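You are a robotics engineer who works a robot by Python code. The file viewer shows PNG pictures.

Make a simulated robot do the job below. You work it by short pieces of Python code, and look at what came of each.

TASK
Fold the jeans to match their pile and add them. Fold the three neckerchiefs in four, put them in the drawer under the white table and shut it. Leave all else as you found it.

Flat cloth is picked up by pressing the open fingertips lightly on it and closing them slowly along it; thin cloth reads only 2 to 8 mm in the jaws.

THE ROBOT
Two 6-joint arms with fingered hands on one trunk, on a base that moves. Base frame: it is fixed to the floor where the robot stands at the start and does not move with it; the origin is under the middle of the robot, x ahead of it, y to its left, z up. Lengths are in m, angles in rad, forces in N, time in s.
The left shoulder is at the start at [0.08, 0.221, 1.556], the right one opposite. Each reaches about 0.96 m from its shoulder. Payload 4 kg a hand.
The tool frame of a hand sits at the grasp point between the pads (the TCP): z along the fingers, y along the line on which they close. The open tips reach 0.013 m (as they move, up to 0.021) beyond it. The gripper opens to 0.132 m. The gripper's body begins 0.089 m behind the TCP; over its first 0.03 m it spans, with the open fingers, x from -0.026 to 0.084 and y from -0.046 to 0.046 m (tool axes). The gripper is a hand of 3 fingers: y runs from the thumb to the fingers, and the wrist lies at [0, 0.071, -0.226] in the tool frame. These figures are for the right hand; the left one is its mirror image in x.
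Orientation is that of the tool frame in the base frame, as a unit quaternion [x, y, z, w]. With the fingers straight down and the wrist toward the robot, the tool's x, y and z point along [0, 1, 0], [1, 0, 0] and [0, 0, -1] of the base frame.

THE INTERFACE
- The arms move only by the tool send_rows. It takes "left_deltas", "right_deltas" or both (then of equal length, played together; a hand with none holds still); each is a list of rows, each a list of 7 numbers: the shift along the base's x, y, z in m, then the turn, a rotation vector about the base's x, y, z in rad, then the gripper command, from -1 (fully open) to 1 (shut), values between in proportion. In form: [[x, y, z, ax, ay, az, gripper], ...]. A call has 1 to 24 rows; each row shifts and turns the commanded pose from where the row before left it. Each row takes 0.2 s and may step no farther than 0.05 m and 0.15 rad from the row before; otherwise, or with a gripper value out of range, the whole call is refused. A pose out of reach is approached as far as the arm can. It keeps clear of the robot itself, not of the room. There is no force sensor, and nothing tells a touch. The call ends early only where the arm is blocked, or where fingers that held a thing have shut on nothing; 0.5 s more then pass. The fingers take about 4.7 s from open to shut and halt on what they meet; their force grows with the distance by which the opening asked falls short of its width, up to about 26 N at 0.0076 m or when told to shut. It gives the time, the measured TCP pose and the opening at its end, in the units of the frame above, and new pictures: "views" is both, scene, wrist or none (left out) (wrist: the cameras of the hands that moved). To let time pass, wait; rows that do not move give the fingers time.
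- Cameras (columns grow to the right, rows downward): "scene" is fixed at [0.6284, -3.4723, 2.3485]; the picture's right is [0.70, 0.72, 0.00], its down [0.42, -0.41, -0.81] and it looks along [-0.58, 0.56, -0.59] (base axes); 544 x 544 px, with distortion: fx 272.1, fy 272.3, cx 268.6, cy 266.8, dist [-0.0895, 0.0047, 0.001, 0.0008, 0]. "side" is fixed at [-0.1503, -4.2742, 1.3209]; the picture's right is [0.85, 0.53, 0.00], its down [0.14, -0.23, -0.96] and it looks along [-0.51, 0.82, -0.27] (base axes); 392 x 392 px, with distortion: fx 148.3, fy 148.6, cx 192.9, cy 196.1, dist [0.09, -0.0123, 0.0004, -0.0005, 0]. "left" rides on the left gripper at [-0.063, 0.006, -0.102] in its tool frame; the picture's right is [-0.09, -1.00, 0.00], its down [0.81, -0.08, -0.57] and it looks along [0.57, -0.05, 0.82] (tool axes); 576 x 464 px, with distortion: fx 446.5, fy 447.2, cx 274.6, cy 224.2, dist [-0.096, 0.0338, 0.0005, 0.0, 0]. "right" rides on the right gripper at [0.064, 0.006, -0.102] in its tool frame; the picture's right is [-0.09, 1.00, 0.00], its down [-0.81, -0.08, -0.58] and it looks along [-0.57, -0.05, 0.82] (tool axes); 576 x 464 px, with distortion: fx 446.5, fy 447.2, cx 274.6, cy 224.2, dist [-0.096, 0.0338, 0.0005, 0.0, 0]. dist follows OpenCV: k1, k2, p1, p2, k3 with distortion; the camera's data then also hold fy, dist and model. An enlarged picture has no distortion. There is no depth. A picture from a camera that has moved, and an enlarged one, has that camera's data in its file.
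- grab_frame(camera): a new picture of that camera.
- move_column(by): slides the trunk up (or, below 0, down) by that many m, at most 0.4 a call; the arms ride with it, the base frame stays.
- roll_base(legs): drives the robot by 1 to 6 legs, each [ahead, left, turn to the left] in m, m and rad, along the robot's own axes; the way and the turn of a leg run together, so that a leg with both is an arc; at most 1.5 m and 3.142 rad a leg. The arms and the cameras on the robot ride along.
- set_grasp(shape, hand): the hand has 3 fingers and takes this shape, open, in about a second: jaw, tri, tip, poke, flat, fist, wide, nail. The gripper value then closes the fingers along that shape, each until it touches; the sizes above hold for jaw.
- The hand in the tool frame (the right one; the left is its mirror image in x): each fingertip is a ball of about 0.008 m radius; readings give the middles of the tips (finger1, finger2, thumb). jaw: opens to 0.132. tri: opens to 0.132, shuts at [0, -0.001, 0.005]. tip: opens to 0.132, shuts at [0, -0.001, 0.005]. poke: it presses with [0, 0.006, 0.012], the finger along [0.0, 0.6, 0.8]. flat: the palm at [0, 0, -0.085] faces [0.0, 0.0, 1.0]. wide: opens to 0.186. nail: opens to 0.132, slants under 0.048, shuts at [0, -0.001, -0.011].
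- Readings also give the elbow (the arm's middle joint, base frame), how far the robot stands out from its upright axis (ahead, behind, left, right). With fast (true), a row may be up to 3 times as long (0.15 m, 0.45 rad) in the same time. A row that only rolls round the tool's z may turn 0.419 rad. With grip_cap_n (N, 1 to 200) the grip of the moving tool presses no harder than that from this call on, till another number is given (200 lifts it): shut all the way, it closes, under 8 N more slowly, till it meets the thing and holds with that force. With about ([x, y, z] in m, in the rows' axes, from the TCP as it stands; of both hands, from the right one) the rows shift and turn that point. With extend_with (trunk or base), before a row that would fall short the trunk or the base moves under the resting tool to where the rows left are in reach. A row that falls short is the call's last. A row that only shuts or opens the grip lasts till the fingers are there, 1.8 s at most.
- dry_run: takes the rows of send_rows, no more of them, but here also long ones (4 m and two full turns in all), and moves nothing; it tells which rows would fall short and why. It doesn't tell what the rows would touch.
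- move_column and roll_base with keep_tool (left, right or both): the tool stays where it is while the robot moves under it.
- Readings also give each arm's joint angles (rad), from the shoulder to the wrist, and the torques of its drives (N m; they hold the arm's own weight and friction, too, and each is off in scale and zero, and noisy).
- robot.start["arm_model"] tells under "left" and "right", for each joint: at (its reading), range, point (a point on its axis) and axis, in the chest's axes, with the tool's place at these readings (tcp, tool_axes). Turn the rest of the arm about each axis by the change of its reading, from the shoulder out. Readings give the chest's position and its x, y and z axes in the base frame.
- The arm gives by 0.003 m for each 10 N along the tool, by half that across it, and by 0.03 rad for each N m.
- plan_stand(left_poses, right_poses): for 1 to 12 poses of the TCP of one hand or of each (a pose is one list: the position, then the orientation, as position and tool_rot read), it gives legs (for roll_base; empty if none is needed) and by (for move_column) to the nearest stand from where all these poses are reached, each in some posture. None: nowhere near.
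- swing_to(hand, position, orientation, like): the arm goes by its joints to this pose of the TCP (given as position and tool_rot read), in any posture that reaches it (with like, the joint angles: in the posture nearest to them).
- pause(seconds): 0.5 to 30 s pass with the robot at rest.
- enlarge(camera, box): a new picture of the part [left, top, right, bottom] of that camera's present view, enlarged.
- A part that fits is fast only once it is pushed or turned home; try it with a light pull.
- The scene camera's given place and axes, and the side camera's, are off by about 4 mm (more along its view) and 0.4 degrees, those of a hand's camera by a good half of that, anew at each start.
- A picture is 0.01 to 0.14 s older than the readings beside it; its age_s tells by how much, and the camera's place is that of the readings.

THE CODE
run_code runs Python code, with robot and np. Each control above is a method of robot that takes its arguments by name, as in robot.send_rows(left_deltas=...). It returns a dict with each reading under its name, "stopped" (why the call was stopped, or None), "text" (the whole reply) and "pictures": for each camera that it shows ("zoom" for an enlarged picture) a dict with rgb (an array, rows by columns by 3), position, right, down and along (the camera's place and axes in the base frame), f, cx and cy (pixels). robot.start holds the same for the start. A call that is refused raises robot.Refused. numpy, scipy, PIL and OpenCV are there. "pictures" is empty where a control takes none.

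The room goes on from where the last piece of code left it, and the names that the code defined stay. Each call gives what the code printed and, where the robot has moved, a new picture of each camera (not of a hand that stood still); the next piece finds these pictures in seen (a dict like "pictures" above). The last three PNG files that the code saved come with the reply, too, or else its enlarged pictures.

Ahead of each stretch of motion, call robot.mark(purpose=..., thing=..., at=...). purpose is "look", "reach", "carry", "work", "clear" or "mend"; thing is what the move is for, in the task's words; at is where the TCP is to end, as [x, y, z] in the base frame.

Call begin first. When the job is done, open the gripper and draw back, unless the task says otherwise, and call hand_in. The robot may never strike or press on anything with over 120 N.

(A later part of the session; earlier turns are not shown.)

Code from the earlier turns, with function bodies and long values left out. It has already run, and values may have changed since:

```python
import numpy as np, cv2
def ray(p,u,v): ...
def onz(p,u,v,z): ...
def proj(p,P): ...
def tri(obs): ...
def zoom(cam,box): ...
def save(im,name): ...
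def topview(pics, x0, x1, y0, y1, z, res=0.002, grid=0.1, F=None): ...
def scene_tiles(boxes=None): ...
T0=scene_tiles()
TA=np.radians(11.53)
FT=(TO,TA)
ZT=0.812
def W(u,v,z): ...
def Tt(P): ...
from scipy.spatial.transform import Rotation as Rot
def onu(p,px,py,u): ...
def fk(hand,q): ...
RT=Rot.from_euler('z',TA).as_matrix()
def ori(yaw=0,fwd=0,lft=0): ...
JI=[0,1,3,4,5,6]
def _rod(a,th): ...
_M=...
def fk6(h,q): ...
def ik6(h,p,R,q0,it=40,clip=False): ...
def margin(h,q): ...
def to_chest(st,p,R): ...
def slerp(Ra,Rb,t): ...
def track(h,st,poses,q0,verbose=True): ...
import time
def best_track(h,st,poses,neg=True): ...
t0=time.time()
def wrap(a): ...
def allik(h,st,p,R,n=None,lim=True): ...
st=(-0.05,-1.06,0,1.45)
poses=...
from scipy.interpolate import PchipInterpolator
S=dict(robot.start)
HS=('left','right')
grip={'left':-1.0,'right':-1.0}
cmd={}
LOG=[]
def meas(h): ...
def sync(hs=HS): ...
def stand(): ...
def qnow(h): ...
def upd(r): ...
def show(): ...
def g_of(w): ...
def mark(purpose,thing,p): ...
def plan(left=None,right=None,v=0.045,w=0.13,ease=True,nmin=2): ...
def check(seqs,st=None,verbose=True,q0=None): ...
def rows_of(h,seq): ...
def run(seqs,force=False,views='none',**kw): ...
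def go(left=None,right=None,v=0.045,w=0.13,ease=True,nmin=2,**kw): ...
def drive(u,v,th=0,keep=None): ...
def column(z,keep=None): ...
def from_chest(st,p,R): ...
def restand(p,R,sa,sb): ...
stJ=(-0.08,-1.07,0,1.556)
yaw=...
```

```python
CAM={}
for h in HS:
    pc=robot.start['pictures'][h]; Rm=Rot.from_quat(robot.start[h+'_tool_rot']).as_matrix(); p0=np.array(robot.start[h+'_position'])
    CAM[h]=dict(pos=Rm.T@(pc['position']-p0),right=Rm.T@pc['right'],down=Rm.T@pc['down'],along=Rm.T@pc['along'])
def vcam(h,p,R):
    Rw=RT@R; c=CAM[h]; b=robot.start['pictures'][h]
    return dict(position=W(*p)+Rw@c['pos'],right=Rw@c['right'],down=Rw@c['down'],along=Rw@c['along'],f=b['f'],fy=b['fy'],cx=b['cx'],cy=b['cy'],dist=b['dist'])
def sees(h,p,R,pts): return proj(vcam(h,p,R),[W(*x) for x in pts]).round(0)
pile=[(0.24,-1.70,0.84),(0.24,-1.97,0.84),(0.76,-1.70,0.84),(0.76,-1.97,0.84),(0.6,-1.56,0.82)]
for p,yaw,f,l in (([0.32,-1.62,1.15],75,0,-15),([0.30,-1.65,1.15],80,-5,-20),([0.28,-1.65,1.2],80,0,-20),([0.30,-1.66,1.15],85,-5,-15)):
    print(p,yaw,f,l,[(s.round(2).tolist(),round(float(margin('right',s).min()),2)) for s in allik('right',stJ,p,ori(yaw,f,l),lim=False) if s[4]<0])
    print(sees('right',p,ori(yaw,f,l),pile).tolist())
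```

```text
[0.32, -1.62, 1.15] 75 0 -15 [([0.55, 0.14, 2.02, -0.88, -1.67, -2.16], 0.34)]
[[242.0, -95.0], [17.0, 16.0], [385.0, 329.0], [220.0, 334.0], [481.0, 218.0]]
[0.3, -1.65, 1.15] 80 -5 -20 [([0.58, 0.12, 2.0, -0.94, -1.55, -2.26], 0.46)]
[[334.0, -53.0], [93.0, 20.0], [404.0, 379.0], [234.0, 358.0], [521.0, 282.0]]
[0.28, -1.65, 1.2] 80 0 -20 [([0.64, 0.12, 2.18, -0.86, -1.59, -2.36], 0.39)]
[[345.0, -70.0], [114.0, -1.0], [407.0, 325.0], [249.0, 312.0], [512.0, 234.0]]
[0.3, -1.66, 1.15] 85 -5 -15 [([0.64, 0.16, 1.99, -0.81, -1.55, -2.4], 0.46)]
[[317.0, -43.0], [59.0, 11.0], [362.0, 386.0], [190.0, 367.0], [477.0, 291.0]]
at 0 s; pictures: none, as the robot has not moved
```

```python
pR,RR=np.array([0.23,-1.63,1.2]),ori(72,-8,-18)
print(sees('right',pR,RR,pile).tolist())
pL,RL=np.array([0.23,-0.62,1.15]),ori(-80,0,8)
print(sees('left',pL,RL,[(0.55,-0.54,0.82),(0.62,-0.8,0.82),(0.13,-0.52,0.82),(0.6,-0.3,0.82),(0.8,-0.6,0.82)]).tolist())
s0=stand()
aR=restand(pR,RR,stJ,s0); aL=restand(pL,RL,stJ,s0)
print(aR[0],aL[0])
mL=(cmd['left'][0]*0.75+aL[0]*0.25+np.array([-0.02,0,0.03]),slerp(cmd['left'][1],aL[1],0.5))
mR=(cmd['right'][0]*0.8+aR[0]*0.2+np.array([-0.03,0,0.0]),slerp(cmd['right'][1],aR[1],0.45))
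sq=plan([mL,aL],[mR,aR]); check(sq)
for h in HS: print([x[0].round(2).tolist() for x in sq[h]])
```

```text
[[339.0, 42.0], [142.0, 114.0], [446.0, 391.0], [288.0, 388.0], [538.0, 294.0]]
[[235.0, 269.0], [23.0, 286.0], [369.0, -102.0], [383.0, 310.0], [165.0, 379.0]]
[-0.34647334 -0.81628656  1.2001    ] [-0.14756329  0.17393301  1.1501    ]
check left rows 19 margin -0.09 at row 7 joint 4 wrist 1.80 elbow z 1.18 dq 0.15 q_end [ 0.49 -0.15  2.39 -0.8  -1.8  -2.25]
check right rows 19 margin -0.23 at row 7 joint 4 wrist 1.73 elbow z 1.18 dq 0.16 q_end [ 0.63  0.08  2.23 -0.99 -1.73 -2.39]
[[-0.15, -0.07, 0.79], [-0.15, -0.07, 0.81], [-0.16, -0.06, 0.83], [-0.16, -0.05, 0.84], [-0.16, -0.04, 0.86], [-0.16, -0.03, 0.88], [-0.16, -0.02, 0.9], [-0.16, -0.0, 0.92], [-0.16, 0.01, 0.94], [-0.16, 0.02, 0.96], [-0.16, 0.04, 0.98], [-0.16, 0.05, 1.0], [-0.16, 0.07, 1.03], [-0.16, 0.09, 1.05], [-0.16, 0.11, 1.07], [-0.16, 0.12, 1.09], [-0.15, 0.14, 1.12], [-0.15, 0.16, 1.14], [-0.15, 0.17, 1.15]]
[[-0.13, -0.47, 0.85], [-0.14, -0.48, 0.86], [-0.15, -0.49, 0.87], [-0.16, -0.5, 0.88], [-0.17, -0.51, 0.89], [-0.19, -0.52, 0.9], [-0.2, -0.54, 0.92], [-0.21, -0.55, 0.93], [-0.22, -0.57, 0.95], [-0.23, -0.59, 0.97], [-0.25, -0.61, 0.99], [-0.26, -0.63, 1.01], [-0.27, -0.66, 1.04], [-0.29, -0.68, 1.06], [-0.3, -0.71, 1.09], [-0.31, -0.74, 1.12], [-0.33, -0.77, 1.15], [-0.34, -0.8, 1.18], [-0.35, -0.82, 1.2]]
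at 0 s; pictures: none, as the robot has not moved
```

```python
def planj(left=None,right=None,v=0.047,w=0.142,st=None):
    """joint-space path through waypoints [(p,R,g)] or [(q6,None,g)]"""
    st=st or stand(); wp={h:x for h,x in (('left',left),('right',right)) if x}; Q={};G={};off={}
    for h,x in wp.items():
        q,_=ik6(h,*to_chest(st,*cmd[h]),qnow(h)); Q[h]=[q]; G[h]=[grip[h]]
        for a in x:
            if len(a[0])==6: qn=np.array(a[0],float)
            else:
                c=allik(h,st,a[0],a[1]); 
                if not c: raise RuntimeError('no ik %s %s'%(h,a[0]))
                qn=min(c,key=lambda s:np.abs(s-Q[h][-1]).sum())
            Q[h].append(qn); G[h].append(a[2] if len(a)>2 else G[h][-1])
    n=len(next(iter(wp.values()))); d=[]
    def pose(h,q):
        x,R,_,_=fk6(h,q); return from_chest(st,x,R)
    for i in range(n):
        m=1e-3
        for h in wp:
            a=pose(h,Q[h][i]);b=pose(h,Q[h][i+1]); m=max(m,np.linalg.norm(a[0]-b[0])/v,Rot.from_matrix(b[1]@a[1].T).magnitude()/w,np.abs(Q[h][i+1]-Q[h][i]).max()/0.2)
        d.append(m)
    T=np.r_[0,np.cumsum(d)]; N=int(np.ceil(T[-1]+1))
    while True:
        wt=np.ones(N)
        if N>3: wt[0]=wt[-1]=0.5
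        ts=np.minimum(np.cumsum(wt)/wt.sum()*T[-1],T[-1]); out={};ok=True
        for h in wp:
            qs=PchipInterpolator(T,np.array(Q[h]))(ts); pp,Rp=cmd[h];seq=[]
            for t,q in zip(ts,qs):
                p,R=pose(h,q); i=max(0,min(np.searchsorted(T,t-1e-9)-1,n-1))
                if np.linalg.norm(p-pp)>v*1.05 or Rot.from_matrix(R@Rp.T).magnitude()>min(0.148,w*1.05): ok=False
                seq.append((p,R,G[h][i+1]));pp,Rp=p,R
            out[h]=seq
        if ok: return out
        N+=1
sq=planj([aL],[aR]); check(sq)
for h in HS: print([x[0].round(2).tolist() for x in sq[h]])
```

```text
check left rows 18 margin 0.17 at row 0 joint 4 wrist 1.80 elbow z 1.18 dq 0.14 q_end [ 0.49 -0.15  2.39 -0.8  -1.8  -2.25]
check right rows 18 margin 0.03 at row 0 joint 4 wrist 1.73 elbow z 1.19 dq 0.15 q_end [ 0.63  0.08  2.23 -0.99 -1.73 -2.39]
[[-0.13, -0.08, 0.79], [-0.11, -0.07, 0.8], [-0.09, -0.07, 0.82], [-0.07, -0.06, 0.84], [-0.06, -0.05, 0.86], [-0.05, -0.04, 0.88], [-0.04, -0.02, 0.9], [-0.04, -0.01, 0.93], [-0.04, 0.01, 0.95], [-0.04, 0.03, 0.97], [-0.04, 0.05, 0.99], [-0.05, 0.07, 1.02], [-0.06, 0.09, 1.04], [-0.08, 0.11, 1.06], [-0.09, 0.13, 1.09], [-0.11, 0.15, 1.11], [-0.14, 0.17, 1.14], [-0.15, 0.17, 1.15]]
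[[-0.11, -0.48, 0.85], [-0.1, -0.5, 0.87], [-0.08, -0.52, 0.88], [-0.07, -0.55, 0.9], [-0.07, -0.57, 0.92], [-0.07, -0.6, 0.94], [-0.07, -0.62, 0.96], [-0.08, -0.65, 0.98], [-0.09, -0.67, 1.0], [-0.11, -0.7, 1.02], [-0.13, -0.72, 1.04], [-0.15, -0.74, 1.07], [-0.18, -0.76, 1.09], [-0.21, -0.78, 1.11], [-0.25, -0.8, 1.14], [-0.29, -0.81, 1.16], [-0.33, -0.81, 1.19], [-0.35, -0.82, 1.2]]
at 0 s; pictures: none, as the robot has not moved
```

```python
mL=(np.array([-0.17,-0.03,0.92]),slerp(cmd['left'][1],aL[1],0.45))
mR=(np.array([-0.16,-0.56,0.95]),slerp(cmd['right'][1],aR[1],0.45))
sq=planj([mL,aL],[mR,aR]); res=check(sq)
for h in HS: print([x[0].round(2).tolist() for x in sq[h]])
ok=min(x[0] for x in res.values())>0.02 and all(x[0][0]<-0.115 or x[0][2]>0.9 for h in HS for x in sq[h])
if ok:
    mark('reach','jeans',pR)
    run(sq); show()
    r=drive(-0.08,-1.07); show()
```

```text
Traceback (most recent call last):
  File "code15", line 4, in <module>
    sq=planj([mL,aL],[mR,aR]); res=check(sq)
  File "code14", line 11, in planj
    if not c: raise RuntimeError('no ik %s %s'%(h,a[0]))
              ^^^^^^^^^^^^^^^^^^^^^^^^^^^^^^^^^^^^^^^^^^
RuntimeError: no ik left [-0.17 -0.03  0.92]
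at 0 s; pictures: none, as the robot has not moved
```

```python
print(allik('left',stand(),*mL,lim=False)); print(ik6('left',*to_chest(stand(),*mL),qnow('left')))
print(allik('right',stand(),*mR,lim=False)); print(ik6('right',*to_chest(stand(),*mR),qnow('right')))
```

```text
[array([-0.0986986 , -0.18187712,  1.74545208, -0.46896481, -2.18367017,
       -0.66741939]), array([-0.0986986 , -0.18187712,  1.74545208,  2.67262785,  2.18367017,
        2.47417327])]
(array([-0.09873338, -0.18186106,  1.74540396, -0.46888747, -2.18355706,
       -0.66732247]), np.float64(1.4069462859111213e-06))
[array([-0.02734605,  0.17732663,  1.40609887, -0.56390452, -2.27533963,
       -0.73225133]), array([-0.02734605,  0.17732663,  1.40609887,  2.57768813,  2.27533963,
        2.40934133])]
(array([-0.02734634,  0.17732636,  1.40610165, -0.56390729, -2.27534222,
       -0.73225419]), np.float64(1.1785478576152185e-06))
at 0 s; pictures: none, as the robot has not moved
```

```python
print(S['clock'])
qLe=min(allik('left',stand(),*aL),key=lambda s:np.abs(s-qnow('left')).sum())
qRe=min(allik('right',stand(),*aR),key=lambda s:np.abs(s-qnow('right')).sum())
mL=0.6*qnow('left')+0.4*qLe+np.array([0,-0.22,0.16,0,0,0])
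mR=0.6*qnow('right')+0.4*qRe+np.array([0,-0.2,0.14,0,0,0])
sq=planj([(mL,None),aL],[(mR,None),aR]); res=check(sq)
for h in HS: print([x[0].round(2).tolist() for x in sq[h]])
ok=min(x[0] for x in res.values())>0.02 and all(x[0][0]<-0.112 or x[0][2]>0.9 for h in HS for x in sq[h])
print(ok)
if ok:
    mark('reach','jeans',pR)
    run(sq); show()
    r=drive(-0.08,-1.07); show()
```

```text
0.0
check left rows 16 margin 0.17 at row 0 joint 4 wrist 1.80 elbow z 1.18 dq 0.17 q_end [ 0.49 -0.15  2.39 -0.8  -1.8  -2.25]
check right rows 16 margin 0.03 at row 0 joint 4 wrist 1.73 elbow z 1.18 dq 0.18 q_end [ 0.63  0.08  2.23 -0.99 -1.73 -2.39]
[[-0.14, -0.07, 0.79], [-0.15, -0.06, 0.8], [-0.15, -0.05, 0.82], [-0.16, -0.04, 0.84], [-0.15, -0.03, 0.86], [-0.14, -0.02, 0.89], [-0.13, -0.0, 0.92], [-0.12, 0.02, 0.95], [-0.12, 0.03, 0.98], [-0.11, 0.05, 1.01], [-0.12, 0.08, 1.04], [-0.12, 0.1, 1.06], [-0.13, 0.12, 1.09], [-0.13, 0.14, 1.11], [-0.14, 0.16, 1.14], [-0.15, 0.17, 1.15]]
[[-0.12, -0.48, 0.85], [-0.13, -0.5, 0.86], [-0.14, -0.52, 0.87], [-0.15, -0.54, 0.88], [-0.15, -0.57, 0.9], [-0.16, -0.59, 0.93], [-0.16, -0.62, 0.96], [-0.16, -0.65, 0.99], [-0.18, -0.68, 1.01], [-0.19, -0.7, 1.04], [-0.22, -0.73, 1.07], [-0.24, -0.75, 1.1], [-0.27, -0.77, 1.13], [-0.3, -0.79, 1.16], [-0.33, -0.81, 1.19], [-0.35, -0.82, 1.2]]
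True
t 4.8 stand [-0.54  -0.206 -0.198  1.556]
  left p [-0.1482  0.1743  1.1509] z [ 0.03  0.13 -0.99] y [-0.02 -0.99 -0.13] w 0.1319 dcmd [-0.7  0.4  0.8] q [ 0.5  -0.15  2.4  -0.8  -1.8  -2.26]
  right p [-0.3473 -0.8163  1.2001] z [-0.2  -0.27 -0.94] y [ 0.46  0.83 -0.33] w 0.1319 dcmd [-0.8 -0.  -0. ] q [ 0.64  0.09  2.23 -0.99 -1.73 -2.39]
t 10.4 stand [ 1.000e-03 -1.017e+00 -6.000e-03  1.556e+00]
  left p [ 0.3076 -0.5685  1.1504] z [-0.    0.14 -0.99] y [ 0.17 -0.98 -0.14] w 0.1319 dcmd [0. 0. 0.] q [ 0.5  -0.15  2.4  -0.8  -1.8  -2.26]
  right p [ 0.3055 -1.5785  1.2003] z [-0.14 -0.3  -0.94] y [ 0.29  0.9  -0.33] w 0.1319 dcmd [0. 0. 0.] q [ 0.63  0.09  2.23 -0.99 -1.73 -2.39]
at 10 s; pictures: scene, right, left, side
```

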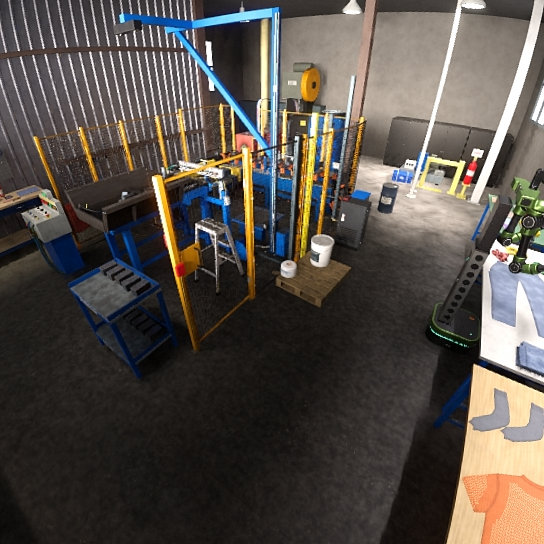

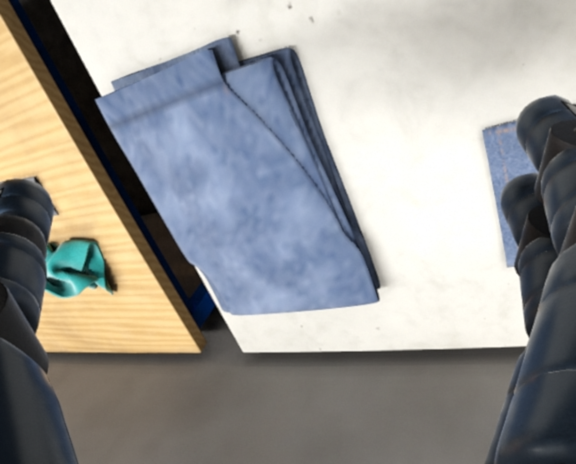

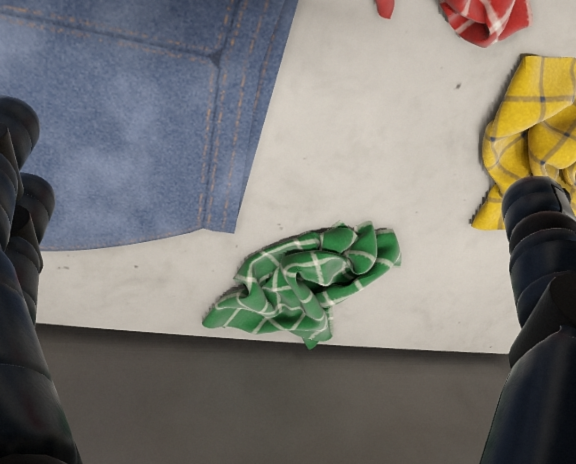

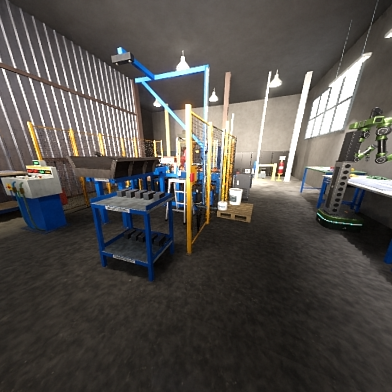

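```python
def drive(u,v,th=0,keep=None):
    st=stand(); d=(Rot.from_euler('z',-st[2]).as_matrix()@np.array([u-st[0],v-st[1],0]))[:2]; a=th-st[2]
    if abs(a)>1e-4:
        V=np.array([[np.sin(a),-(1-np.cos(a))],[1-np.cos(a),np.sin(a)]])/a; d=np.linalg.solve(V,d)
    kw={'keep_tool':keep} if keep else {}
    r=upd(robot.roll_base(legs=[[float(d[0]),float(d[1]),float(a)]],**kw)); sync(); return r
PR1=seen['right'];PL1=seen['left']
def tv(pics,u0,u1,v0,v1,z=None,res=0.001,name='top.png',grid=0.05):
    im=topview(pics,u0,u1,v0,v1,ZT if z is None else z,res,grid,FT); save(im,name); return im
tv([PR1],0.1,0.9,-2.15,-1.4,name='a.png'); tv([PL1],0.15,0.9,-1.0,0.0,name='b.png')
zp=zoom('right',[80,10,400,330]); save(zp['rgb'],'c.png')
```

```text
at 10 s; pictures: a.png, b.png, c.png
```

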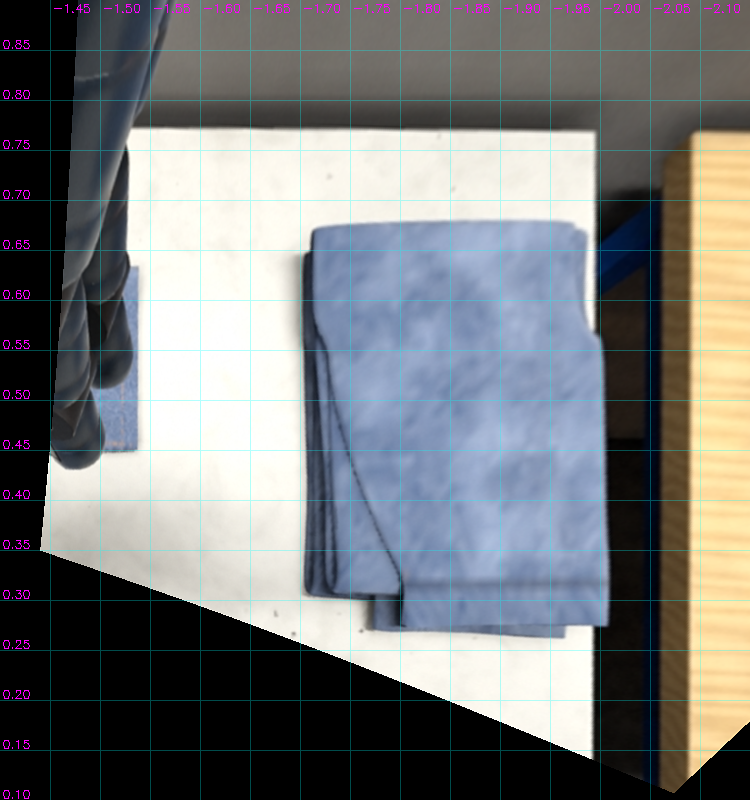

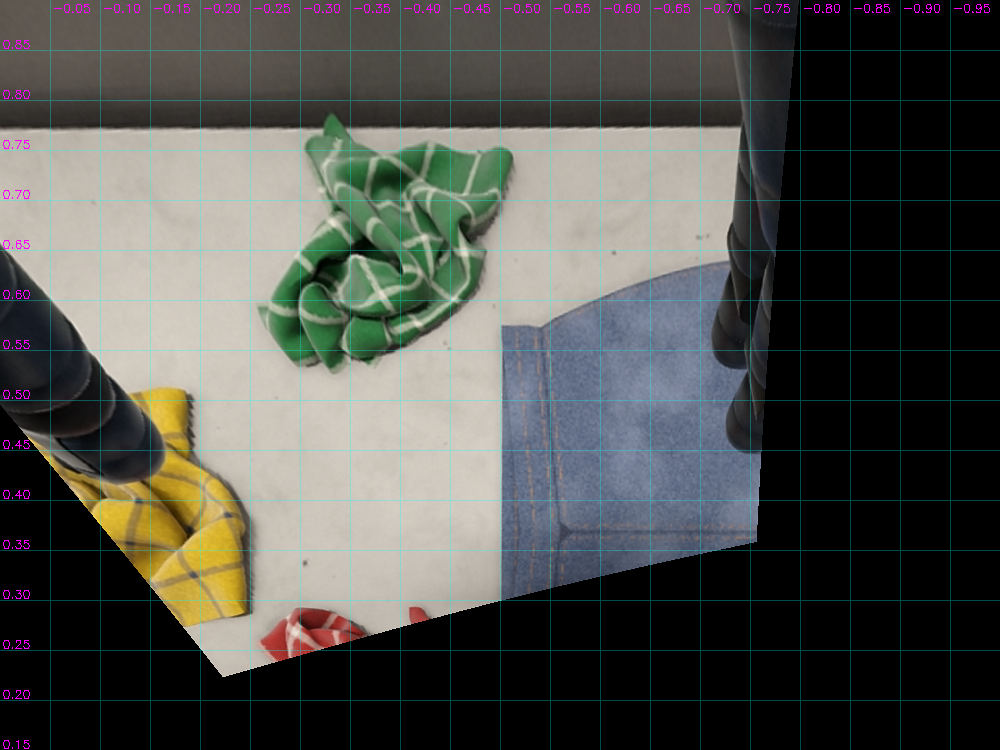

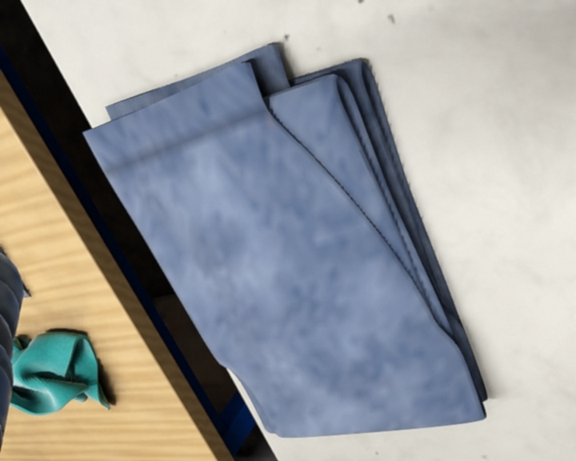

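```python
def simtrack(h,items,q0):
    q=q0
    for st,poses in items:
        o,w=track(h,st,poses,q); q=o[-1]
    return q
for cz in (1.45,):
    sA=(0.001,-1.017,-0.006,cz); sB=(-0.22,-1.017,-0.006,cz)
    simtrack('right',[(sA,[([0.61,-1.485,0.93],ori(90)),([0.61,-1.485,0.835],ori(90)),([0.61,-1.45,0.83],ori(90)),([0.48,-1.45,0.99],ori(85,15))]),(sB,[([0.26,-1.45,0.99],ori(85,15)),([0.125,-1.45,0.84],ori(75,40))])],qnow('right'))
    simtrack('left',[(sA,[([0.595,-0.633,0.93],ori(-71)),([0.595,-0.633,0.835],ori(-71)),([0.606,-0.666,0.83],ori(-71)),([0.48,-0.666,0.99],ori(-80,15))]),(sB,[([0.26,-0.666,0.99],ori(-80,15)),([0.125,-0.666,0.84],ori(-80,40))])],qnow('left'))
```

```text
r [ 0.61  -1.485  0.93 ] q [ 0.32  0.5   1.22 -0.66 -1.49 -1.92] mg 0.26 j4 wr 1.49 elb z 1.14 
r [ 0.61  -1.485  0.835] q [ 0.32  0.54  0.89 -0.7  -1.25 -1.72] mg 0.54 j2 wr 1.25 elb z 1.15 
r [ 0.61 -1.45  0.83] q [ 0.25  0.5   0.93 -0.7  -1.3  -1.68] mg 0.58 j2 wr 1.30 elb z 1.14 
r [ 0.48 -1.45  0.99] q [ 0.38  0.05  2.02 -0.57 -1.61 -1.94] mg 0.40 j4 wr 1.38 elb z 1.08 
r [ 0.26 -1.45  0.99] q [ 0.38  0.05  2.02 -0.57 -1.61 -1.93] mg 0.40 j4 wr 1.61 elb z 1.08 
r [ 0.125 -1.45   0.84 ] q [ 0.81 -0.48  1.94 -0.25 -0.68 -1.75] mg 0.49 j2 wr 0.68 elb z 1.10 
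l [ 0.595 -0.633  0.93 ] q [ 0.19  0.46  1.29 -0.71 -1.81 -1.57] mg 0.13 j4 wr 1.81 elb z 1.13 
l [ 0.595 -0.633  0.835] q [ 0.19  0.48  0.98 -0.69 -1.58 -1.38] mg 0.27 j4 wr 1.58 elb z 1.14 
l [ 0.606 -0.666  0.83 ] q [ 0.12  0.51  0.92 -0.68 -1.6  -1.31] mg 0.41 j4 wr 1.60 elb z 1.14 
l [ 0.48  -0.666  0.99 ] q [ 0.18  0.    2.08 -0.67 -1.78 -1.72] mg 0.23 j4 wr 1.66 elb z 1.08 
l [ 0.26  -0.666  0.99 ] q [ 0.18  0.    2.08 -0.67 -1.78 -1.72] mg 0.23 j4 wr 1.78 elb z 1.08 
l [ 0.125 -0.666  0.84 ] q [ 0.46 -0.62  2.   -0.64 -0.71 -1.24] mg 0.36 j4 wr 0.71 elb z 1.12
at 10 s; pictures: none, as the robot has not moved
```

```python
mark('reach','jeans',[0.61,-1.485,0.835])
column(1.45)
PR2=robot.grab_frame(camera='right')['pictures']['right']; PL2=robot.grab_frame(camera='left')['pictures']['left']
g0=g_of(0.072)
sq=planj([([0.58,-0.62,0.93],ori(-71),g0)],[([0.595,-1.49,0.93],ori(90),g0)]); check(sq)
print([x[0].round(2).tolist() for x in sq['left']])
run(sq); show(); print(S['left_fingertips'],S['right_fingertips'])
save(np.hstack([PR2['rgb'],PL2['rgb']]),'a.png')
```

```text
check left rows 9 margin 0.20 at row 8 joint 4 wrist 1.80 elbow z 1.07 dq 0.13 q_end [ 0.22  0.42  1.35 -0.72 -1.8  -1.61]
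check right rows 9 margin 0.29 at row 0 joint 4 wrist 1.50 elbow z 1.08 dq 0.12 q_end [ 0.33  0.46  1.28 -0.65 -1.5  -1.94]
[[0.33, -0.57, 1.03], [0.37, -0.57, 1.01], [0.4, -0.57, 1.0], [0.44, -0.57, 0.98], [0.47, -0.58, 0.97], [0.51, -0.59, 0.95], [0.54, -0.6, 0.94], [0.57, -0.61, 0.93], [0.58, -0.62, 0.93]]
t 14.5 stand [ 1.000e-03 -1.017e+00 -6.000e-03  1.451e+00]
  left p [ 0.5793 -0.6206  0.9287] z [-0.  0. -1.] y [ 0.33 -0.95 -0.  ] w 0.0714 dcmd [-0.7 -0.6 -1.3] q [ 0.21  0.42  1.35 -0.72 -1.8  -1.6 ]
  right p [ 0.5951 -1.49    0.9292] z [-0.   -0.01 -1.  ] y [ 0.    1.   -0.01] w 0.0715 dcmd [ 0.1 -0.  -0.8] q [ 0.33  0.47  1.28 -0.66 -1.5  -1.94]
[[-0.0121, 0.0443, 0.0051], [0.0124, 0.0447, 0.0051], [-0.0007, -0.0449, 0.0042]] [[0.0117, 0.0438, 0.0054], [-0.012, 0.0448, 0.0051], [-0.0004, -0.0448, 0.0034]]
at 15 s; pictures: scene, right, left, side, a.png
```

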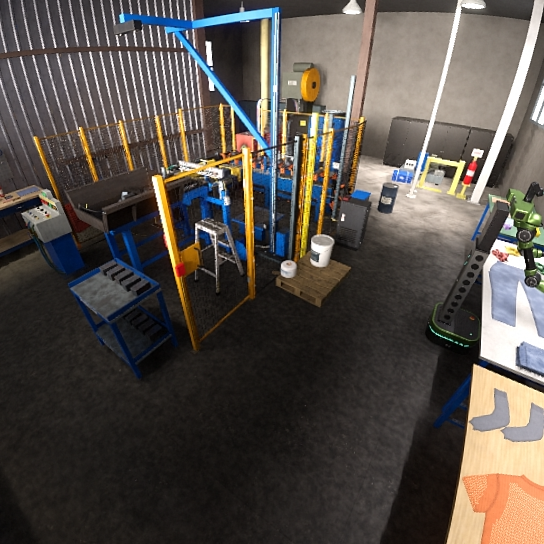

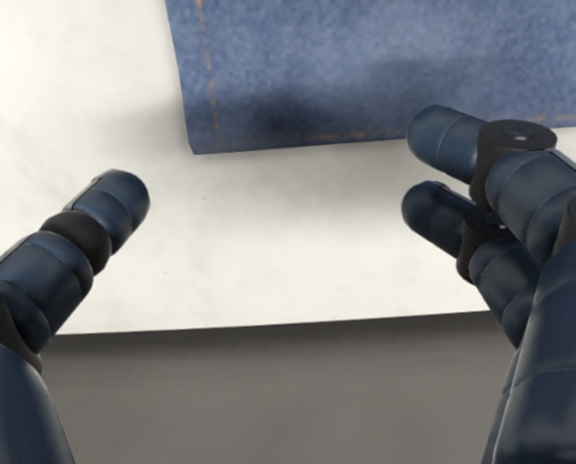

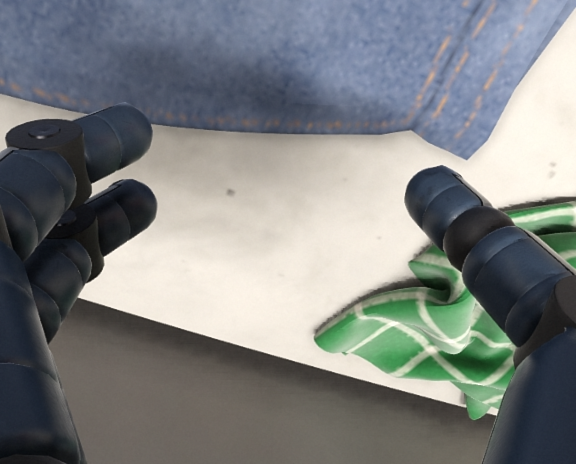

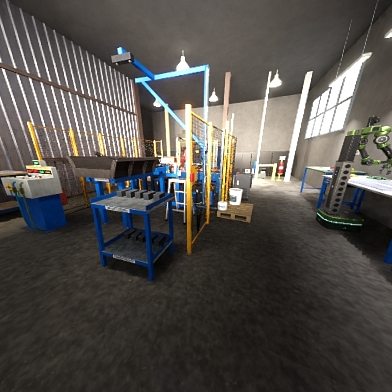

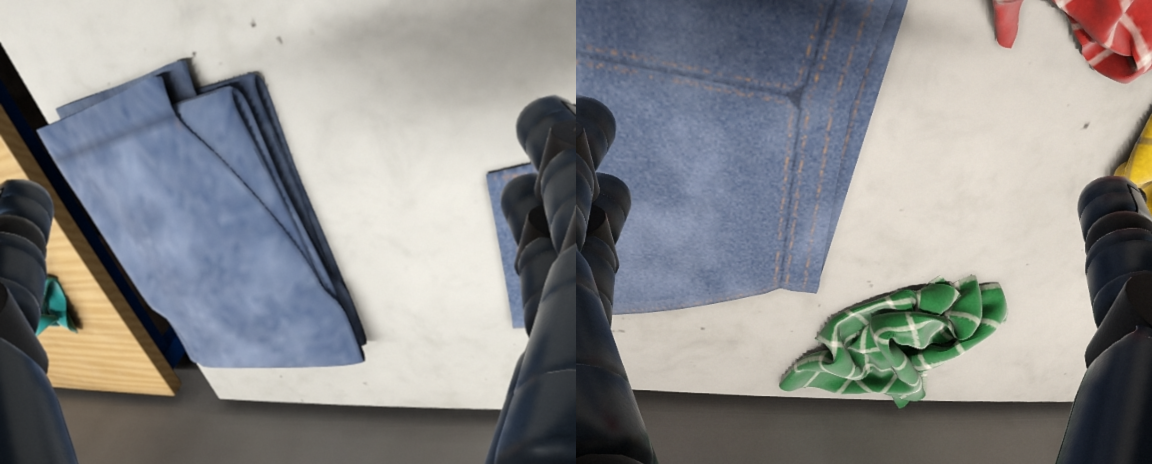

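```python
PR3=seen['right'];PL3=seen['left']
def dark(p,x,y,r=5):
    g=p['rgb'].astype(float).mean(2)[max(0,y-r):y+r+1,x-r:x+r+1]; w=np.clip(np.median(g)-g-5,0,None); yy,xx=np.mgrid[max(0,y-r):y+r+1,x-r:x+r+1]
    return (p,(w*xx).sum()/w.sum(),(w*yy).sum()/w.sum())
def tr(name,obs):
    X,e=tri(obs); print(name,Tt(X).round(4),e); return Tt(X)
tr('speck L',[dark(PL3,230,192),dark(PL2,126,329),dark(PL1,108,281)])
tr('speck L2',[dark(PL2,510,126),dark(PL1,458,86)])
tr('speck R',[dark(PR1,290,6),dark(PR2,253,23)])
tr('speck R2',[dark(PR1,311,19),dark(PR2,279,39)])
tr('table corner',[(PR1,243,352),(PR2,218,399)])
tr('hem corner',[(PR3,193,154),(PR2,513,328),(PR1,508,267)])
tr('hem inner',[(PR2,487,173),(PR1,483,130)])
tr('waist corner',[(PL3,467,159),(PL2,242,293),(PL1,234,233)])
tr('waist notch',[(PL3,412,130),(PL2,204,287),(PL1,204,228)])
tr('pile corner',[(PR1,95,100),(PR2,37,130)])
tr('pile corner2',[(PR1,213,47),(PR2,161,73)])
tr('pile corner low',[(PR1,234,35),(PR2,188,58)])
tr('pile far',[(PR1,378,300),(PR2,363,361)])
for p,pts in ((PR3,[(70,335),(480,311)]),(PR2,[(230,400),(490,409)]),(PR1,[(250,352),(520,347)]),(PL3,[(90,303),(460,405)]),(PL2,[(60,391),(490,402)]),(PL1,[(45,324),(500,353)])):
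    print([[Tt(onz(p,*x,z))[:2].round(4).tolist() for x in pts] for z in (0.812,0.82,0.83)])
```

```text
code21:5: RuntimeWarning: invalid value encountered in scalar divide
  return (p,(w*xx).sum()/w.sum(),(w*yy).sum()/w.sum())
speck L [nan nan nan] [nan, nan, nan]
speck L2 [ 0.3393 -0.2973  0.8013] [0.0002, 0.0002]
speck R [ 0.2666 -1.6958  0.8042] [0.0002, 0.0002]
speck R2 [ 0.2873 -1.6777  0.8039] [0.0001, 0.0001]
table corner [ 0.7653 -1.9914  0.815 ] [0.0005, 0.0005]
hem corner [ 0.6337 -1.5375  0.8133] [0.0007, 0.0006, 0.0011]
hem inner [ 0.4566 -1.5363  0.7984] [0.0001, 0.0001]
waist corner [ 0.5798 -0.4979  0.8046] [0.0007, 0.0016, 0.0011]
waist notch [ 0.5785 -0.5375  0.8036] [0.0002, 0.0006, 0.0007]
pile corner [ 0.275  -1.9798  0.8387] [0.0, 0.0]
pile corner2 [ 0.2733 -1.7772  0.848 ] [0.0003, 0.0003]
pile corner low [ 0.2713 -1.762   0.8208] [0.0, 0.0]
pile far [ 0.6363 -1.6977  0.8514] [0.0002, 0.0002]
[[[0.7722, -1.661], [0.7734, -1.3601]], [[0.7634, -1.6545], [0.7645, -1.3646]], [[0.7525, -1.6464], [0.7535, -1.3702]]]
[[[0.7698, -1.9715], [0.7701, -1.5795]], [[0.7591, -1.962], [0.7594, -1.5782]], [[0.7458, -1.9502], [0.746, -1.5767]]]
[[[0.769, -1.9788], [0.7741, -1.5384]], [[0.7606, -1.9713], [0.7657, -1.5381]], [[0.7501, -1.9618], [0.7551, -1.5378]]]
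[[[0.7758, -0.6726], [0.7716, -0.354]], [[0.7665, -0.6717], [0.7624, -0.3647]], [[0.7548, -0.6705], [0.751, -0.3781]]]
[[[0.7719, -0.684], [0.7671, -0.0447]], [[0.7592, -0.682], [0.7546, -0.0581]], [[0.7434, -0.6794], [0.7389, -0.0747]]]
[[[0.7749, -0.7277], [0.7709, 0.0448]], [[0.7652, -0.7253], [0.7613, 0.033]], [[0.7531, -0.7224], [0.7493, 0.0183]]]
at 15 s; pictures: none, as the robot has not moved
```

```python
tr('speck L',[(PL3,230.5,192),(PL2,126,329),(PL1,108,281)])
def tau(h): return np.array(S[h+'_joint torques'])[JI]
def jacz(h):
    x,R,P,A=fk6(h,qnow(h)); return np.cross(A,x-P)   # 6x3
def fz(h,t0):
    J=jacz(h)[:,2]; d=tau(h)-t0; return float(-(J@d)/(J@J))
gL=np.array([0.594,-0.633]); gR=np.array([0.608,-1.478])
z=0.833
go([([*gL,0.87],ori(-71)),([*gL,z],ori(-71))],[([*gR,0.87],ori(90)),([*gR,z],ori(90))],v=[0.03,0.012]); show()
t0={h:tau(h) for h in HS}; print(t0)
zz={h:z for h in HS}; done={h:False for h in HS}
for k in range(8):
    a={}
    for h,g in (('left',gL),('right',gR)):
        if not done[h]: zz[h]-=0.003; a[h]=[([*g,zz[h]],None)]
    if not a: break
    go(**a,nmin=1,ease=False)
    for h in HS:
        f=fz(h,t0[h]); dz=(meas(h)[0][2]-zz[h])*1000
        print(k,h,'cmd %.4f meas %.4f dz %.1f F %.1f'%(zz[h],meas(h)[0][2],dz,f),(tau(h)-t0[h]).round(2),S[h+'_grip_width'],[t[2] for t in S[h+'_fingertips']])
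        if f>3.0 or dz>1.5: done[h]=True
```

```text
speck L [ 0.6334 -0.6244  0.84  ] [0.0053, 0.019, 0.0219]
t 16.4 stand [ 1.000e-03 -1.017e+00 -6.000e-03  1.451e+00]
  left p [ 0.5935 -0.6328  0.8318] z [-0.  0. -1.] y [ 0.33 -0.95 -0.  ] w 0.0714 dcmd [-0.5  0.2 -1.2] q [ 0.18  0.48  0.97 -0.69 -1.58 -1.38]
  right p [ 0.6081 -1.4784  0.831 ] z [ 0.  0. -1.] y [0. 1. 0.] w 0.0715 dcmd [ 0.1 -0.4 -2. ] q [ 0.3   0.53  0.9  -0.7  -1.26 -1.71]
{'left': array([ 0.39, 16.56,  7.17, -0.55, -0.09, -0.05]), 'right': array([ 0.04, 18.57,  6.37, -0.49,  0.09,  0.09])}
0 left cmd 0.8300 meas 0.8288 dz -1.2 F -1.0 [-0.06  0.78 -0.07  0.    0.    0.05] 0.0714 [0.0051, 0.0051, 0.0042]
0 right cmd 0.8300 meas 0.8285 dz -1.5 F 0.1 [ 0.2  -0.04 -0.07  0.04 -0.01  0.01] 0.0715 [0.0054, 0.0051, 0.0034]
1 left cmd 0.8270 meas 0.8259 dz -1.1 F -1.3 [ 0.34  0.97 -0.07 -0.02 -0.02  0.04] 0.0714 [0.0051, 0.0051, 0.0042]
1 right cmd 0.8270 meas 0.8256 dz -1.4 F 0.1 [ 0.56  0.13 -0.29  0.02 -0.03  0.01] 0.0715 [0.0054, 0.0051, 0.0034]
2 left cmd 0.8240 meas 0.8226 dz -1.4 F -0.4 [ 0.05  0.21  0.15  0.03 -0.09 -0.01] 0.0714 [0.0051, 0.0051, 0.0042]
2 right cmd 0.8240 meas 0.8224 dz -1.6 F 0.8 [ 0.35 -0.91  0.51  0.11 -0.09 -0.07] 0.0715 [0.0054, 0.0051, 0.0034]
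3 left cmd 0.8210 meas 0.8196 dz -1.4 F -1.2 [ 0.19  0.93 -0.02  0.02 -0.04  0.04] 0.0714 [0.0051, 0.0051, 0.0042]
3 right cmd 0.8210 meas 0.8195 dz -1.5 F -0.1 [ 0.05  0.12 -0.08  0.03 -0.03  0.01] 0.0716 [0.0054, 0.0051, 0.0034]
4 left cmd 0.8180 meas 0.8171 dz -0.9 F 0.7 [ 0.52 -0.53  0.06  0.11 -0.02  0.01] 0.0715 [0.0051, 0.0051, 0.0042]
4 right cmd 0.8180 meas 0.8169 dz -1.1 F 1.9 [ 0.36 -0.99 -0.84  0.24 -0.12 -0.03] 0.0716 [0.0054, 0.0051, 0.0034]
5 left cmd 0.8150 meas 0.8160 dz 1.0 F 3.6 [ 0.13 -1.69 -1.5   0.49  0.18  0.07] 0.0716 [0.0051, 0.0051, 0.0042]
5 right cmd 0.8150 meas 0.8162 dz 1.2 F 5.4 [ 0.31 -2.92 -2.24  0.41  0.    0.  ] 0.0716 [0.0054, 0.0051, 0.0034]
at 20 s; pictures: scene, right, left, side
```

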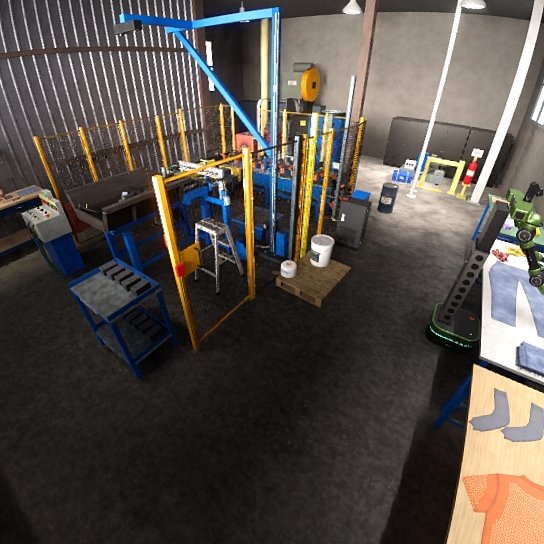

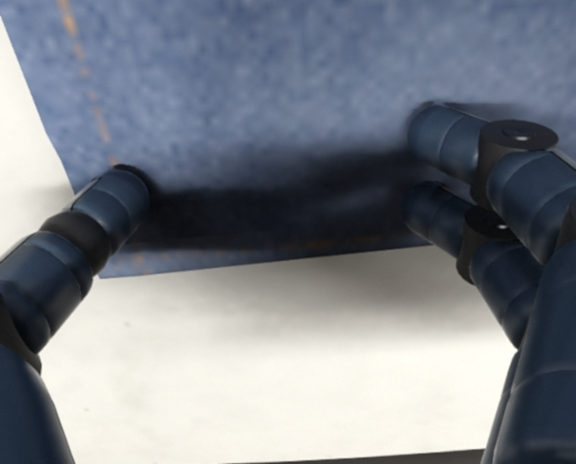

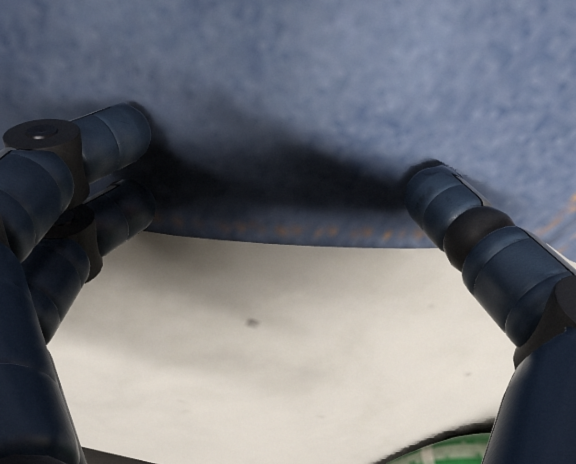

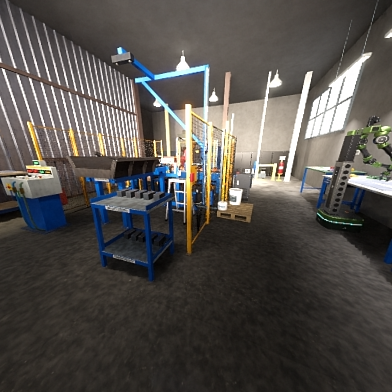

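```python
ZT=0.803
def pinch(hs,w0,shift=0.0,step=0.005,wend=0.014,lift=0.0,**kw):
    """close slowly; shift=+1 keeps the two fingers still, -1 keeps the thumb still"""
    n=int(np.ceil((w0-wend)/step)); seqs={}
    for h in hs:
        p,R=cmd[h]; s=shift[h] if isinstance(shift,dict) else shift; y=R[:,1].copy(); y[2]=0; y/=np.linalg.norm(y); seq=[]
        for k in range(1,n+1):
            w=w0+(wend-w0)*k/n; seq.append((p+y*s*(w0-w)/2,R,g_of(w)))
        pe=p+y*s*(w0-0.008)/2
        seq+= [(pe,R,1.0),(pe+np.array([0,0,lift/2]),R,1.0),(pe+np.array([0,0,lift]),R,1.0),(pe+np.array([0,0,lift]),R,1.0)]
        seqs[h]=seq
    return run(seqs,**kw)
mark('work','jeans',[0.608,-1.455,0.815])
pinch(HS,0.072,0.7); show()
for h in HS: print(fz(h,t0[h]),S[h+'_fingertips'])
```

```text
t 23.6 stand [ 1.000e-03 -1.017e+00 -6.000e-03  1.451e+00]
  left p [ 0.6012 -0.6546  0.8147] z [ 0.  0. -1.] y [ 0.33 -0.95 -0.  ] w 0.0137 dcmd [-0.1 -0.4 -0.3] q [ 0.14  0.52  0.86 -0.68 -1.54 -1.3 ]
  right p [ 0.6089 -1.4551  0.8144] z [ 0.  0. -1.] y [0. 1. 0.] w 0.0103 dcmd [ 0.9  0.5 -0.6] q [ 0.26  0.52  0.85 -0.71 -1.24 -1.65]
1.8064808309366676 [[-0.0114, 0.0093, 0.0034], [0.0119, 0.0095, 0.0031], [-0.0008, -0.008, -0.0004]]
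3.6100377105010395 [[0.0113, 0.0059, 0.0023], [-0.012, 0.008, 0.0032], [-0.0005, -0.0072, 0.0]]
at 24 s; pictures: scene, right, left, side
```

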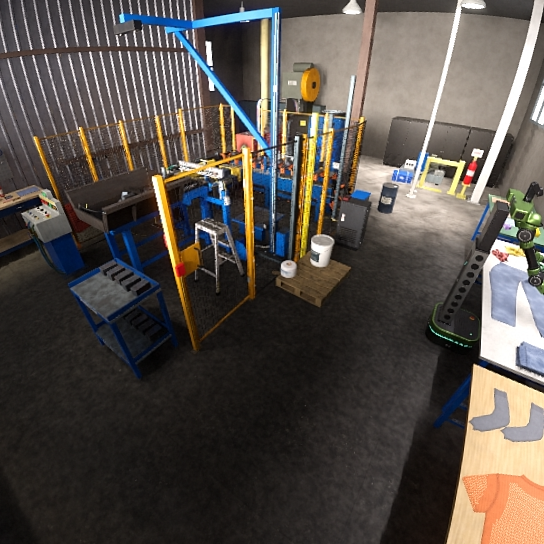

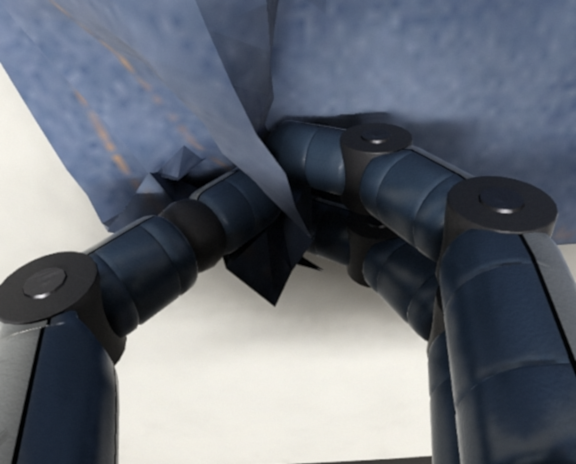

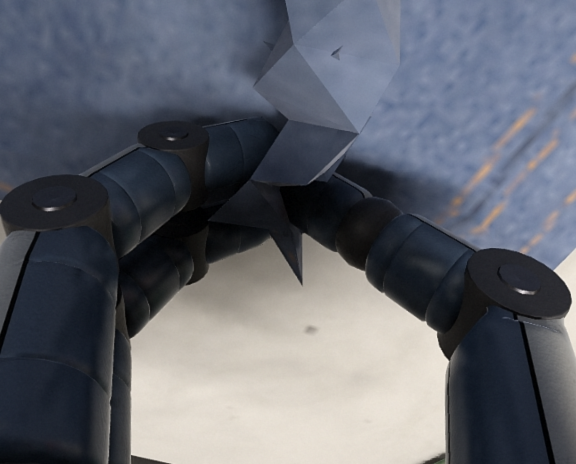

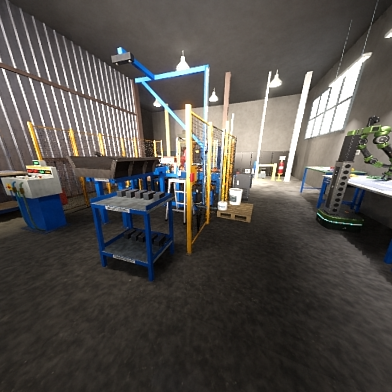

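```python
vL=cmd['left'][0][1]; vR=cmd['right'][0][1]
mark('work','jeans',[0.135,vR,0.84])
go([([0.585,vL,0.87],ori(-73,0)),([0.48,vL,0.975],ori(-82,15))],[([0.592,vR,0.87],ori(90,0)),([0.48,vR,0.975],ori(86,15))],v=0.03); show()
def sc(name='s.png',box=(464,225,544,385)):
    ims=[zoom('scene',b) for b in ([474,235,544,305],[474,290,544,360])]+[zoom('side',[332,150,392,210])]
    save(np.hstack([cv2.resize(i['rgb'],(544,544)) for i in ims]),name); return ims
_=sc()
```

```text
t 26.0 stand [ 1.000e-03 -1.017e+00 -6.000e-03  1.451e+00]
  left p [ 0.4807 -0.6557  0.9733] z [ 0.26 -0.01 -0.97] y [ 0.13 -0.99  0.04] w 0.013 dcmd [ 0.7 -1.5 -1.7] q [ 0.21 -0.01  2.04 -0.64 -1.7  -1.74]
  right p [ 0.4815 -1.4541  0.973 ] z [ 0.26  0.   -0.97] y [0.07 1.   0.02] w 0.0095 dcmd [ 1.5  1.5 -2. ] q [ 0.39  0.04  1.98 -0.56 -1.55 -1.93]
at 28 s; pictures: scene, right, left, side, s.png
```

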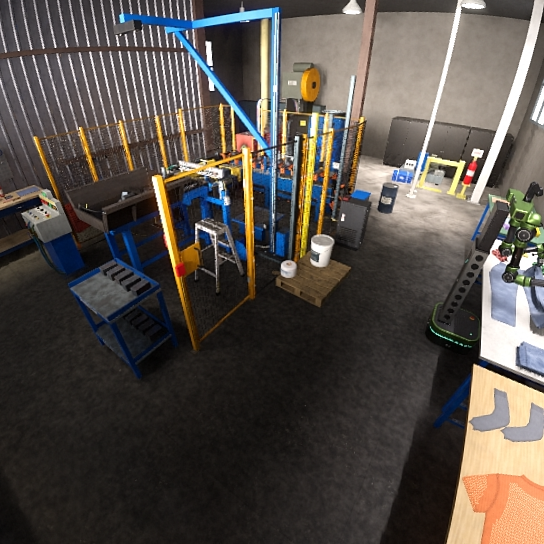

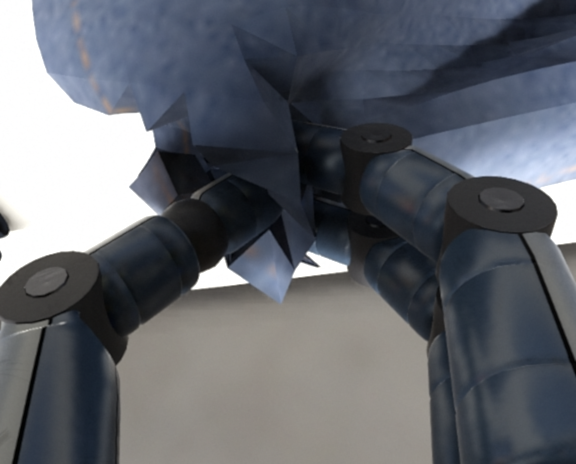

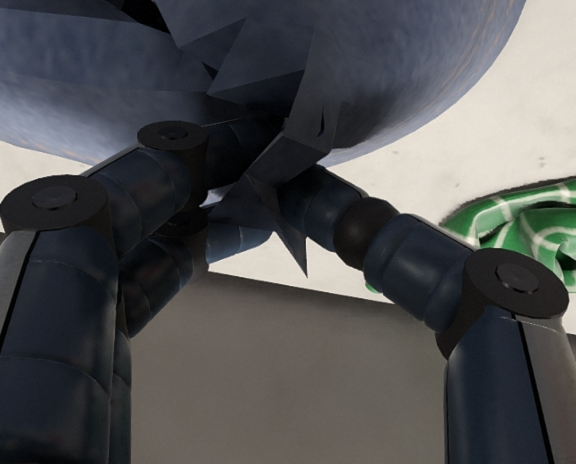

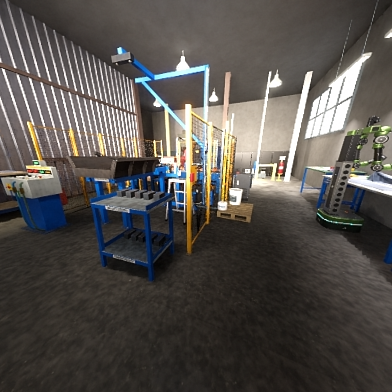

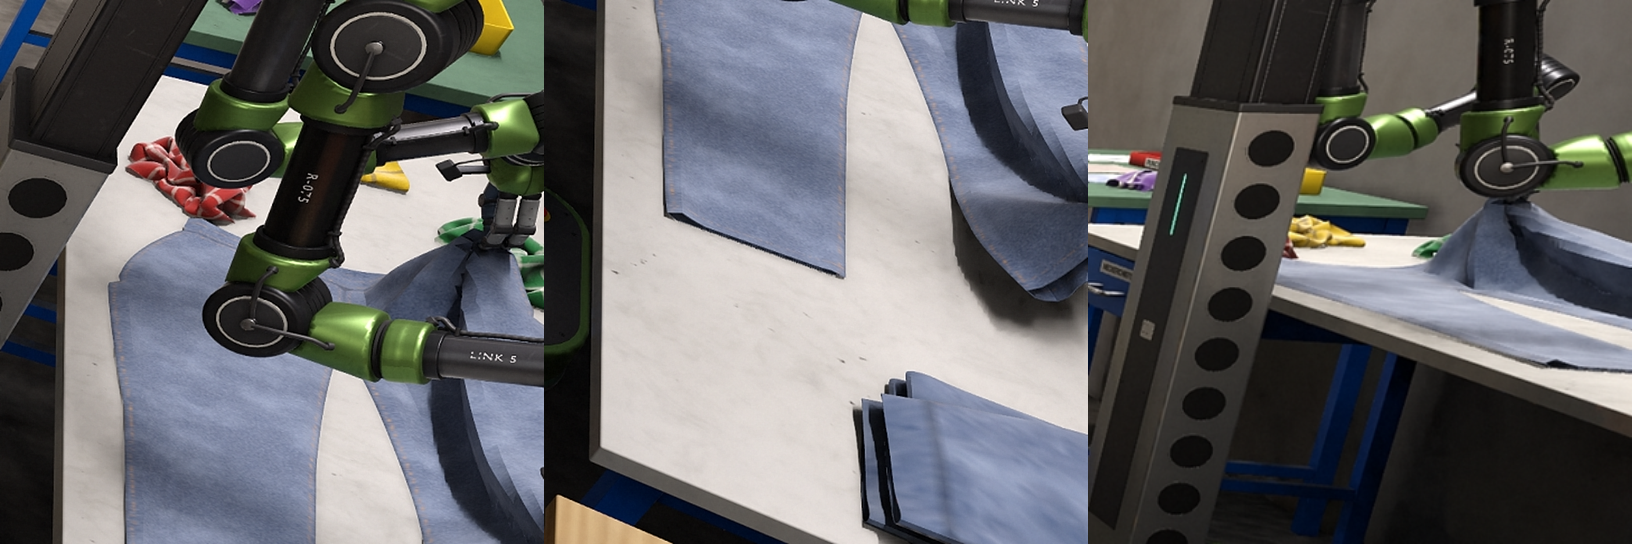

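```python
a=zoom('scene',[494,260,544,330]); b=zoom('side',[362,160,392,200])
print(proj(a,[W(*meas(h)[0]) for h in HS]),proj(b,[W(*meas(h)[0]) for h in HS]))
save(np.hstack([cv2.resize(a['rgb'],None,fx=800/a['rgb'].shape[0],fy=800/a['rgb'].shape[0]),cv2.resize(b['rgb'],None,fx=800/b['rgb'].shape[0],fy=800/b['rgb'].shape[0])]),'s.png')
T1=scene_tiles(); tv(T1,-0.05,0.7,-1.7,-0.3,z=0.812,res=0.0015,name='a.png'); tv(T0,-0.05,0.7,-1.7,-0.3,z=0.812,res=0.0015,name='b.png')
```

```text
[[470.5214672   35.63594856]
 [620.46465047 430.45041282]] [[272.25020581 113.17152445]
 [697.66000286 185.87010067]]
at 28 s; pictures: s.png, a.png, b.png
```

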